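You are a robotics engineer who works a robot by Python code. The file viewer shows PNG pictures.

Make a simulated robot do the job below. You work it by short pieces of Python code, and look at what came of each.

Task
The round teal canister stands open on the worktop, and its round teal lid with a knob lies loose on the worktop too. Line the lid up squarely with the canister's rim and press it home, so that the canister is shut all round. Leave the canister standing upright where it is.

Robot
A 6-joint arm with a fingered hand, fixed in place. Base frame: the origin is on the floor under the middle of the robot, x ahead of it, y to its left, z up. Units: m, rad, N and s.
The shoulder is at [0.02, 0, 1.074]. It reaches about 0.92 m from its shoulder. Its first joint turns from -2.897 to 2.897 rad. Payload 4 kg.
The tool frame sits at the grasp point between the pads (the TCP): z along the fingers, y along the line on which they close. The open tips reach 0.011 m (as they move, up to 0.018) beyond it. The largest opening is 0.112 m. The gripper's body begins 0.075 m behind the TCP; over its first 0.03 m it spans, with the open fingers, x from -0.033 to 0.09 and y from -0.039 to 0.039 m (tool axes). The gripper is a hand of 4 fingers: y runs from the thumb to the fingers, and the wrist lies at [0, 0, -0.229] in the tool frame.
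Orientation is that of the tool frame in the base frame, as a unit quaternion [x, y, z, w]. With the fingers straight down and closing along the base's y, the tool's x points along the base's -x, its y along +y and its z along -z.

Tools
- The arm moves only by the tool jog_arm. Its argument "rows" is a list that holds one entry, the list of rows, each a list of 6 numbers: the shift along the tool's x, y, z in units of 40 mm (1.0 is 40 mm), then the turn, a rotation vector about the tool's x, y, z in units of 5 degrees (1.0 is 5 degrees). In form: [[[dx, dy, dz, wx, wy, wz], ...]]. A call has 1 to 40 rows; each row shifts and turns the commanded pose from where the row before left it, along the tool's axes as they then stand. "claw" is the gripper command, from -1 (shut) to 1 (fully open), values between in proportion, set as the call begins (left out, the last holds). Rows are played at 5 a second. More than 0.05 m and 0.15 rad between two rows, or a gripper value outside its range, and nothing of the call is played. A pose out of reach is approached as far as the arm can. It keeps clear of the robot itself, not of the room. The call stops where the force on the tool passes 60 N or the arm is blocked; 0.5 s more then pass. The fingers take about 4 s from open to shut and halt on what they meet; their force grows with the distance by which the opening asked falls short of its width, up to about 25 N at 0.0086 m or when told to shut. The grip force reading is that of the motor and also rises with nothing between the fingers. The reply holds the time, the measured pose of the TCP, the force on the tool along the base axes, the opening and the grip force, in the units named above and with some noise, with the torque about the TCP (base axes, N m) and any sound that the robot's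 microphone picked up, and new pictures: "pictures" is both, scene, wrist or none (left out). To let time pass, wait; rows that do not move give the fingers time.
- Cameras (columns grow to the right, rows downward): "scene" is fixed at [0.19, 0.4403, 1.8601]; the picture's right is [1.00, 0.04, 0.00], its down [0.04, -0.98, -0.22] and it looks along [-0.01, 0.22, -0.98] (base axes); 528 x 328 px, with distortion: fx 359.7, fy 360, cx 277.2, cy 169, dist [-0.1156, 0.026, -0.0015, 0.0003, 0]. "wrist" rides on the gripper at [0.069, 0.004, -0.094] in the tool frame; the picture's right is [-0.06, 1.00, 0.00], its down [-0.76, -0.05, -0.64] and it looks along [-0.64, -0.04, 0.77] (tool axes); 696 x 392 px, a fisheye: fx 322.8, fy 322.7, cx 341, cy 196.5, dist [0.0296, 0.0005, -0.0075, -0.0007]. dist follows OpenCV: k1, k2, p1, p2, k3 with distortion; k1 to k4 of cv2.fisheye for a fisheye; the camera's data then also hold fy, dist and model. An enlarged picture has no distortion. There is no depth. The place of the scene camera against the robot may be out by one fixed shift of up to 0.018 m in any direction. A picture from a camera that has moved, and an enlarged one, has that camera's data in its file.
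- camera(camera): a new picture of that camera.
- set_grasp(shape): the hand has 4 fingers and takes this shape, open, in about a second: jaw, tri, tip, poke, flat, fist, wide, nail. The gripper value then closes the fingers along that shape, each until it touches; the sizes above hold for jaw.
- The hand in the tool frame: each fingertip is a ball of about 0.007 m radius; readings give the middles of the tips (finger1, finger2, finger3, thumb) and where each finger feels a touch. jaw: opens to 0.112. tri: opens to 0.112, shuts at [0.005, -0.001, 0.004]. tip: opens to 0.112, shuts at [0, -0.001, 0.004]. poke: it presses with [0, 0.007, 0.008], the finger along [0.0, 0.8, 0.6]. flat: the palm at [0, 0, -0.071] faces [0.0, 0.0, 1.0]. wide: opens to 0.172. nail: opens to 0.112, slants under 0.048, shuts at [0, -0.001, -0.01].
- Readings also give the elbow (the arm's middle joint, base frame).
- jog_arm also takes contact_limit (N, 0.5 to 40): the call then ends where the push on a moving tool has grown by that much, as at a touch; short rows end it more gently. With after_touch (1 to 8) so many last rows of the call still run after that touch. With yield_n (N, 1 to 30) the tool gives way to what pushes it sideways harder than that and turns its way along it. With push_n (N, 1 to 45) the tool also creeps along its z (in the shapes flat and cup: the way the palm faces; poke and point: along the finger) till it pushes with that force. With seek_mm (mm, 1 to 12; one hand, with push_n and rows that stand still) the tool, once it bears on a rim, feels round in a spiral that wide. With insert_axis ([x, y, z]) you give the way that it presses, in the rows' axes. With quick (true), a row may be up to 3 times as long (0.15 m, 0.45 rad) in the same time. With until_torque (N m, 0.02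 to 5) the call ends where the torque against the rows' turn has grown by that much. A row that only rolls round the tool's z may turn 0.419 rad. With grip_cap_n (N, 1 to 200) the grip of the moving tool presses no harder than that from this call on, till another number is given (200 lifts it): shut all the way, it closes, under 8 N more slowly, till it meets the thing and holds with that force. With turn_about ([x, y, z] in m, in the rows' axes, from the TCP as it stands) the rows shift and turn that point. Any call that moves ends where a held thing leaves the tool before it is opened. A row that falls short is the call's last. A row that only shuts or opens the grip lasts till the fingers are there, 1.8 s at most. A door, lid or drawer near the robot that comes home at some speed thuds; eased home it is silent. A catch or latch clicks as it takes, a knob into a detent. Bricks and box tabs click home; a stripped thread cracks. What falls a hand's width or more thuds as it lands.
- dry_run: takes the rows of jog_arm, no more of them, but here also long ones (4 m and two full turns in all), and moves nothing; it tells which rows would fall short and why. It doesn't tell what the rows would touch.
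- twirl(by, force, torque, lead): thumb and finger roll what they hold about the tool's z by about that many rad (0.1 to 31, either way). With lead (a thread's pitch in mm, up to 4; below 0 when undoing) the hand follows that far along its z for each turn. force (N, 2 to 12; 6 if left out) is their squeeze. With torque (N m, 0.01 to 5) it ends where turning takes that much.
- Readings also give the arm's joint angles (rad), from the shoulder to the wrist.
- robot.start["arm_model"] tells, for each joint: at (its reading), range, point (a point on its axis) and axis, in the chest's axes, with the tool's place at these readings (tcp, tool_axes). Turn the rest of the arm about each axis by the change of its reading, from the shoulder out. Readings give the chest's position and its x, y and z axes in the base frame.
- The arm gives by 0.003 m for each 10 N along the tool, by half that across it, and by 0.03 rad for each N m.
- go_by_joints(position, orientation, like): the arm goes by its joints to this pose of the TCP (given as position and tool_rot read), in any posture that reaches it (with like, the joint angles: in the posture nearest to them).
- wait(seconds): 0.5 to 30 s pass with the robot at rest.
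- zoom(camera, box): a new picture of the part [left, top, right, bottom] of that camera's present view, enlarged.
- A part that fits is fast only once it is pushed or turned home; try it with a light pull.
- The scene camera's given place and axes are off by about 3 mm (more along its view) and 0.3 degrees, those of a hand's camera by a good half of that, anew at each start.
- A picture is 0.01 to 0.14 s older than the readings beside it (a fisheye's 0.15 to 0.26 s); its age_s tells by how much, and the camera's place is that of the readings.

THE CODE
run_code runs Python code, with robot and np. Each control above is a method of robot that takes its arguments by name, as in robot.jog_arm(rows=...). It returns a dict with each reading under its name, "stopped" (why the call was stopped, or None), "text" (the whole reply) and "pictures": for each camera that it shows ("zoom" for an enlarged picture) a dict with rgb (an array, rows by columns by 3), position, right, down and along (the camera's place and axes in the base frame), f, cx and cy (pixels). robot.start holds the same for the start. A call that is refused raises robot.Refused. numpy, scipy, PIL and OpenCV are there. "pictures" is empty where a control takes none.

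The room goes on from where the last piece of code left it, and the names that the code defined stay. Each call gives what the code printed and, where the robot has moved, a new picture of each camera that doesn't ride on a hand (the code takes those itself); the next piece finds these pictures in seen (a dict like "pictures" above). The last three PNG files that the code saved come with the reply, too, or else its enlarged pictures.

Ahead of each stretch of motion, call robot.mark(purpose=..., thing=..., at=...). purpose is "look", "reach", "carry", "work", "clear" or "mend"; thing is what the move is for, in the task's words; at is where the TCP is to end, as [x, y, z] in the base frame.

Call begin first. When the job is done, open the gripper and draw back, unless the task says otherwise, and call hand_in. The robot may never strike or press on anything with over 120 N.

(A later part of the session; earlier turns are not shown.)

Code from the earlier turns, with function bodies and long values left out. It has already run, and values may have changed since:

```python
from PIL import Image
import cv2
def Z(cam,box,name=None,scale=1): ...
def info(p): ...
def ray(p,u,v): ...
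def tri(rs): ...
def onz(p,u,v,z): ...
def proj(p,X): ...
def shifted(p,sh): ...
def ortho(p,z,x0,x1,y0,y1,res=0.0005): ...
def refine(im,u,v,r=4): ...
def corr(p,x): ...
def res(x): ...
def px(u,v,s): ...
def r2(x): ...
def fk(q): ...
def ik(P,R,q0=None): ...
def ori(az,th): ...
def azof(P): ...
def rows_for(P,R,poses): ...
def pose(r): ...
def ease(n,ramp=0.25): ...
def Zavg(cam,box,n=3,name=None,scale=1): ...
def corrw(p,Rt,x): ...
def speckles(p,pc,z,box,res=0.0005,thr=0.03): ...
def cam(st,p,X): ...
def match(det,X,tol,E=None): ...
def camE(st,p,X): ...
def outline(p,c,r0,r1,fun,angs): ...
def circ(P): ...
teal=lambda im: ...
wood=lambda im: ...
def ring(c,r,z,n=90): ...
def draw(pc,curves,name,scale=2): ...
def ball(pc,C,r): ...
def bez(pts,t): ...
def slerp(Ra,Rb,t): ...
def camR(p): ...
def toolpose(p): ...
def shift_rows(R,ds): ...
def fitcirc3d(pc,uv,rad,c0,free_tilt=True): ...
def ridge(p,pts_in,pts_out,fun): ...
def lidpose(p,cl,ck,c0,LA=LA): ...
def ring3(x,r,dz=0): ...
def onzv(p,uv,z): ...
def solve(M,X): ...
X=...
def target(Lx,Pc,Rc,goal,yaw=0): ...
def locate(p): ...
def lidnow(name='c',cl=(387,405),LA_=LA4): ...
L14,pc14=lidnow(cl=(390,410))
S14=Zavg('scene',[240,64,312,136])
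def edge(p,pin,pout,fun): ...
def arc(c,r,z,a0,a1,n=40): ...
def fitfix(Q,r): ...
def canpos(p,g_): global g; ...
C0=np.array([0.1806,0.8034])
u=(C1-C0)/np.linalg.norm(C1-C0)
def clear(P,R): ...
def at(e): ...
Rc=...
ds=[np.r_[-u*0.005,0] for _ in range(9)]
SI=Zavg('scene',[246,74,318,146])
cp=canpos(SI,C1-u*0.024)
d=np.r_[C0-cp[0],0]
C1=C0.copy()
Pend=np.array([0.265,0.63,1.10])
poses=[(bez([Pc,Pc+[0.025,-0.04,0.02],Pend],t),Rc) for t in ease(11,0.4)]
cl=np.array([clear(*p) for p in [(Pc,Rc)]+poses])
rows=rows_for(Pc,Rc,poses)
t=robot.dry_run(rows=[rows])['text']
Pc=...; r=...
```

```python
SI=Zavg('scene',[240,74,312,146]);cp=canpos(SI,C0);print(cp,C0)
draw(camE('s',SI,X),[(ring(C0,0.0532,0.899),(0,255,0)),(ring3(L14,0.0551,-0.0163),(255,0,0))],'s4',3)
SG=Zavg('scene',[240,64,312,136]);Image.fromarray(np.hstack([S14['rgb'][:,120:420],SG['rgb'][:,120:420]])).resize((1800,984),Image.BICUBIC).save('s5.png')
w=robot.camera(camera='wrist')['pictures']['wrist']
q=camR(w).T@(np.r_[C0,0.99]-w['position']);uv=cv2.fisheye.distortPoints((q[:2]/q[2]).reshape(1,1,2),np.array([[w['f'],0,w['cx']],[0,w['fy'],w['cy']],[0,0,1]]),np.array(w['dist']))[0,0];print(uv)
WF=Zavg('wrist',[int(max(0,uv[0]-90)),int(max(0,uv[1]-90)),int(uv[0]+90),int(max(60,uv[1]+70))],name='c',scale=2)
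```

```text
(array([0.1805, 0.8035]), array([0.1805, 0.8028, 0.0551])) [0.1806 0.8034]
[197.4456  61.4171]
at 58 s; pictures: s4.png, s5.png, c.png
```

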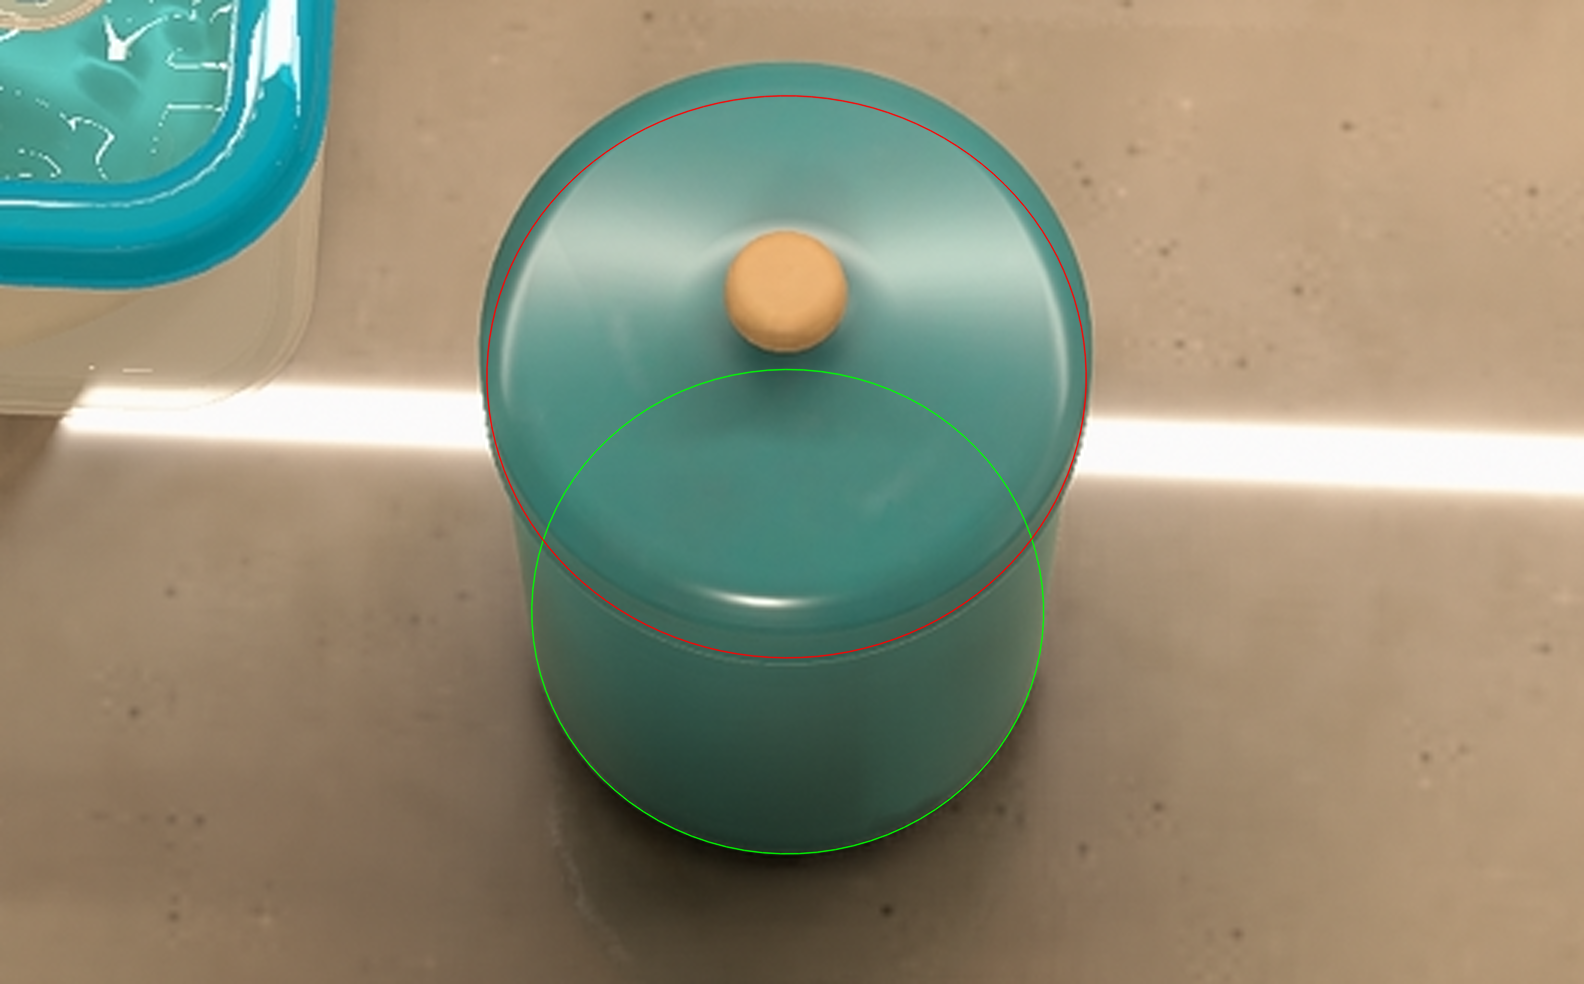

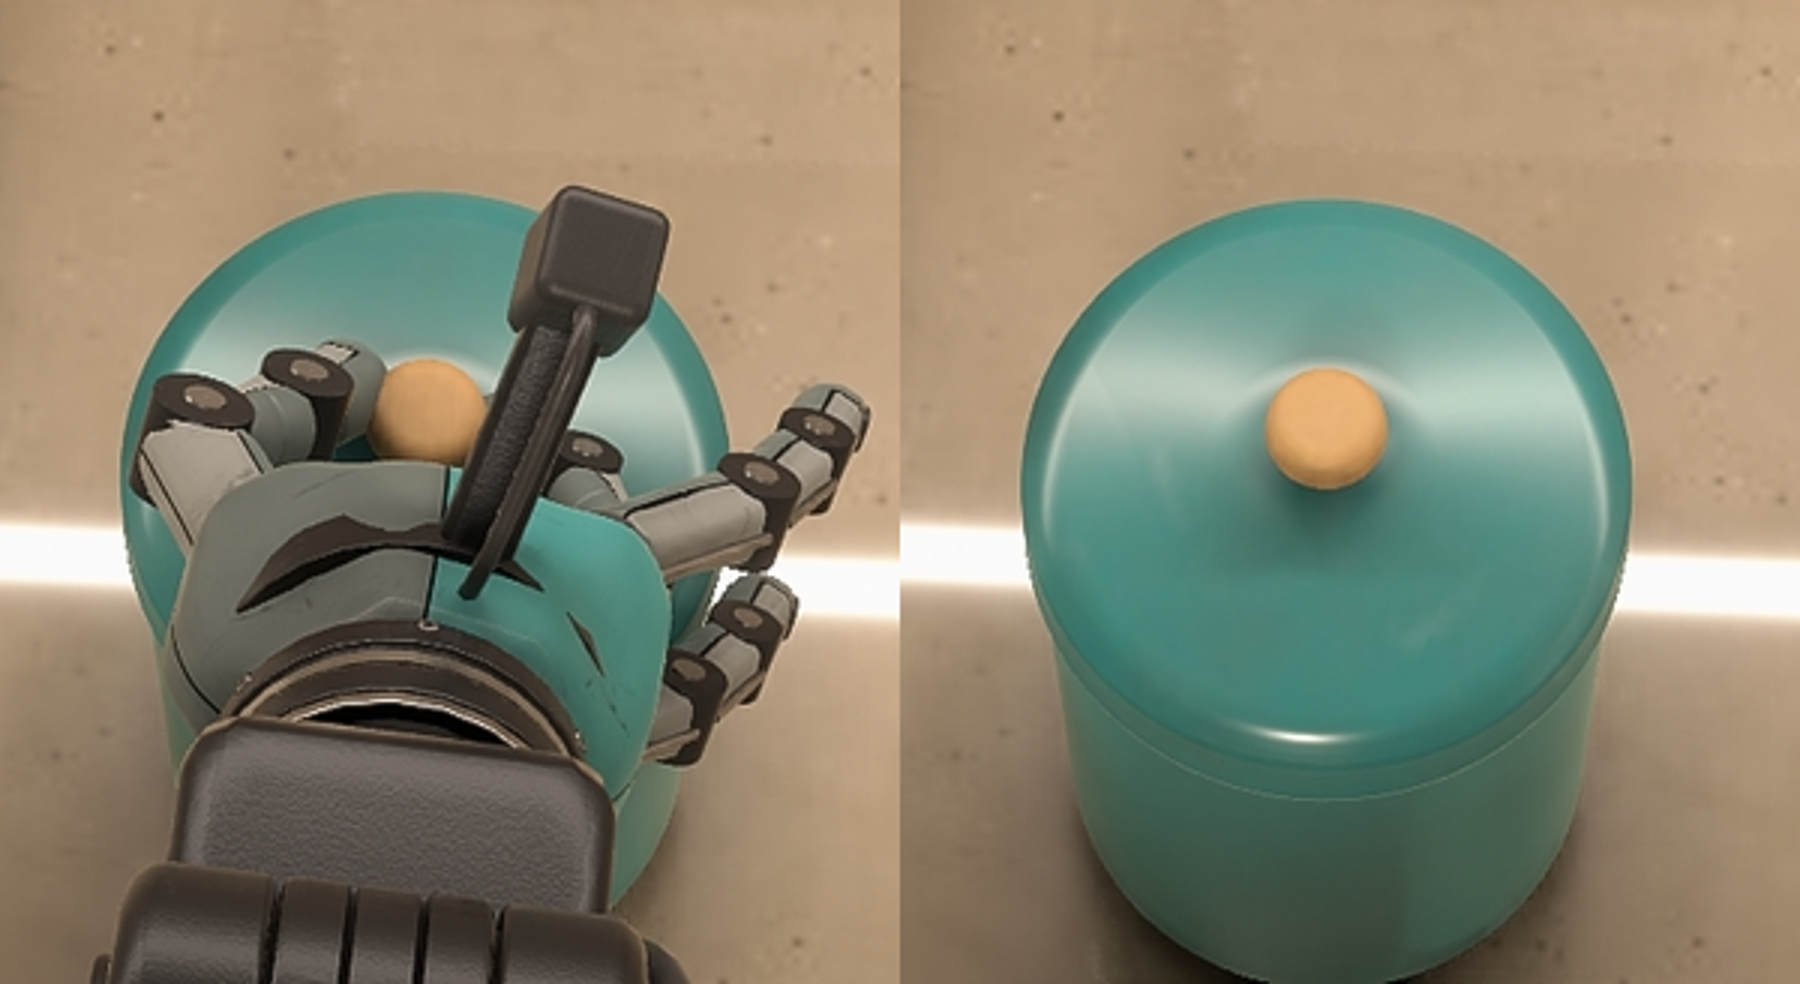

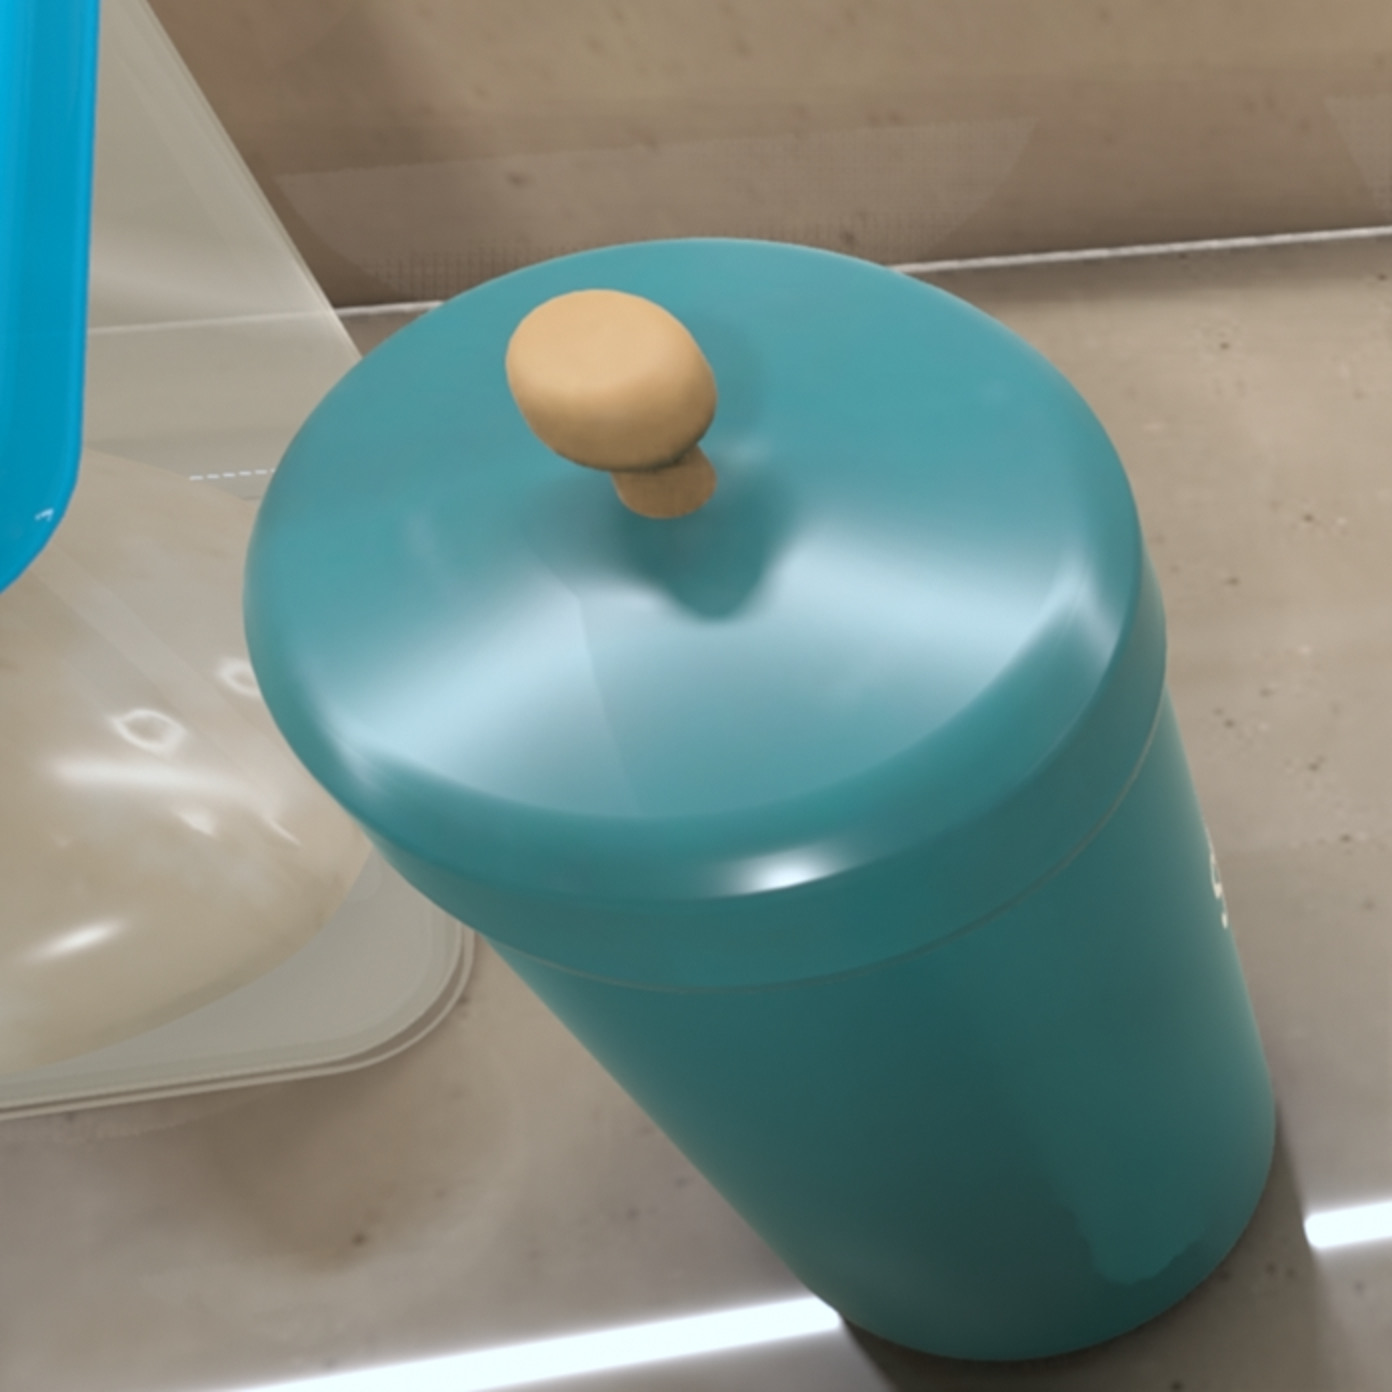

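Request:
hand_in()

```text
Handed in.
```

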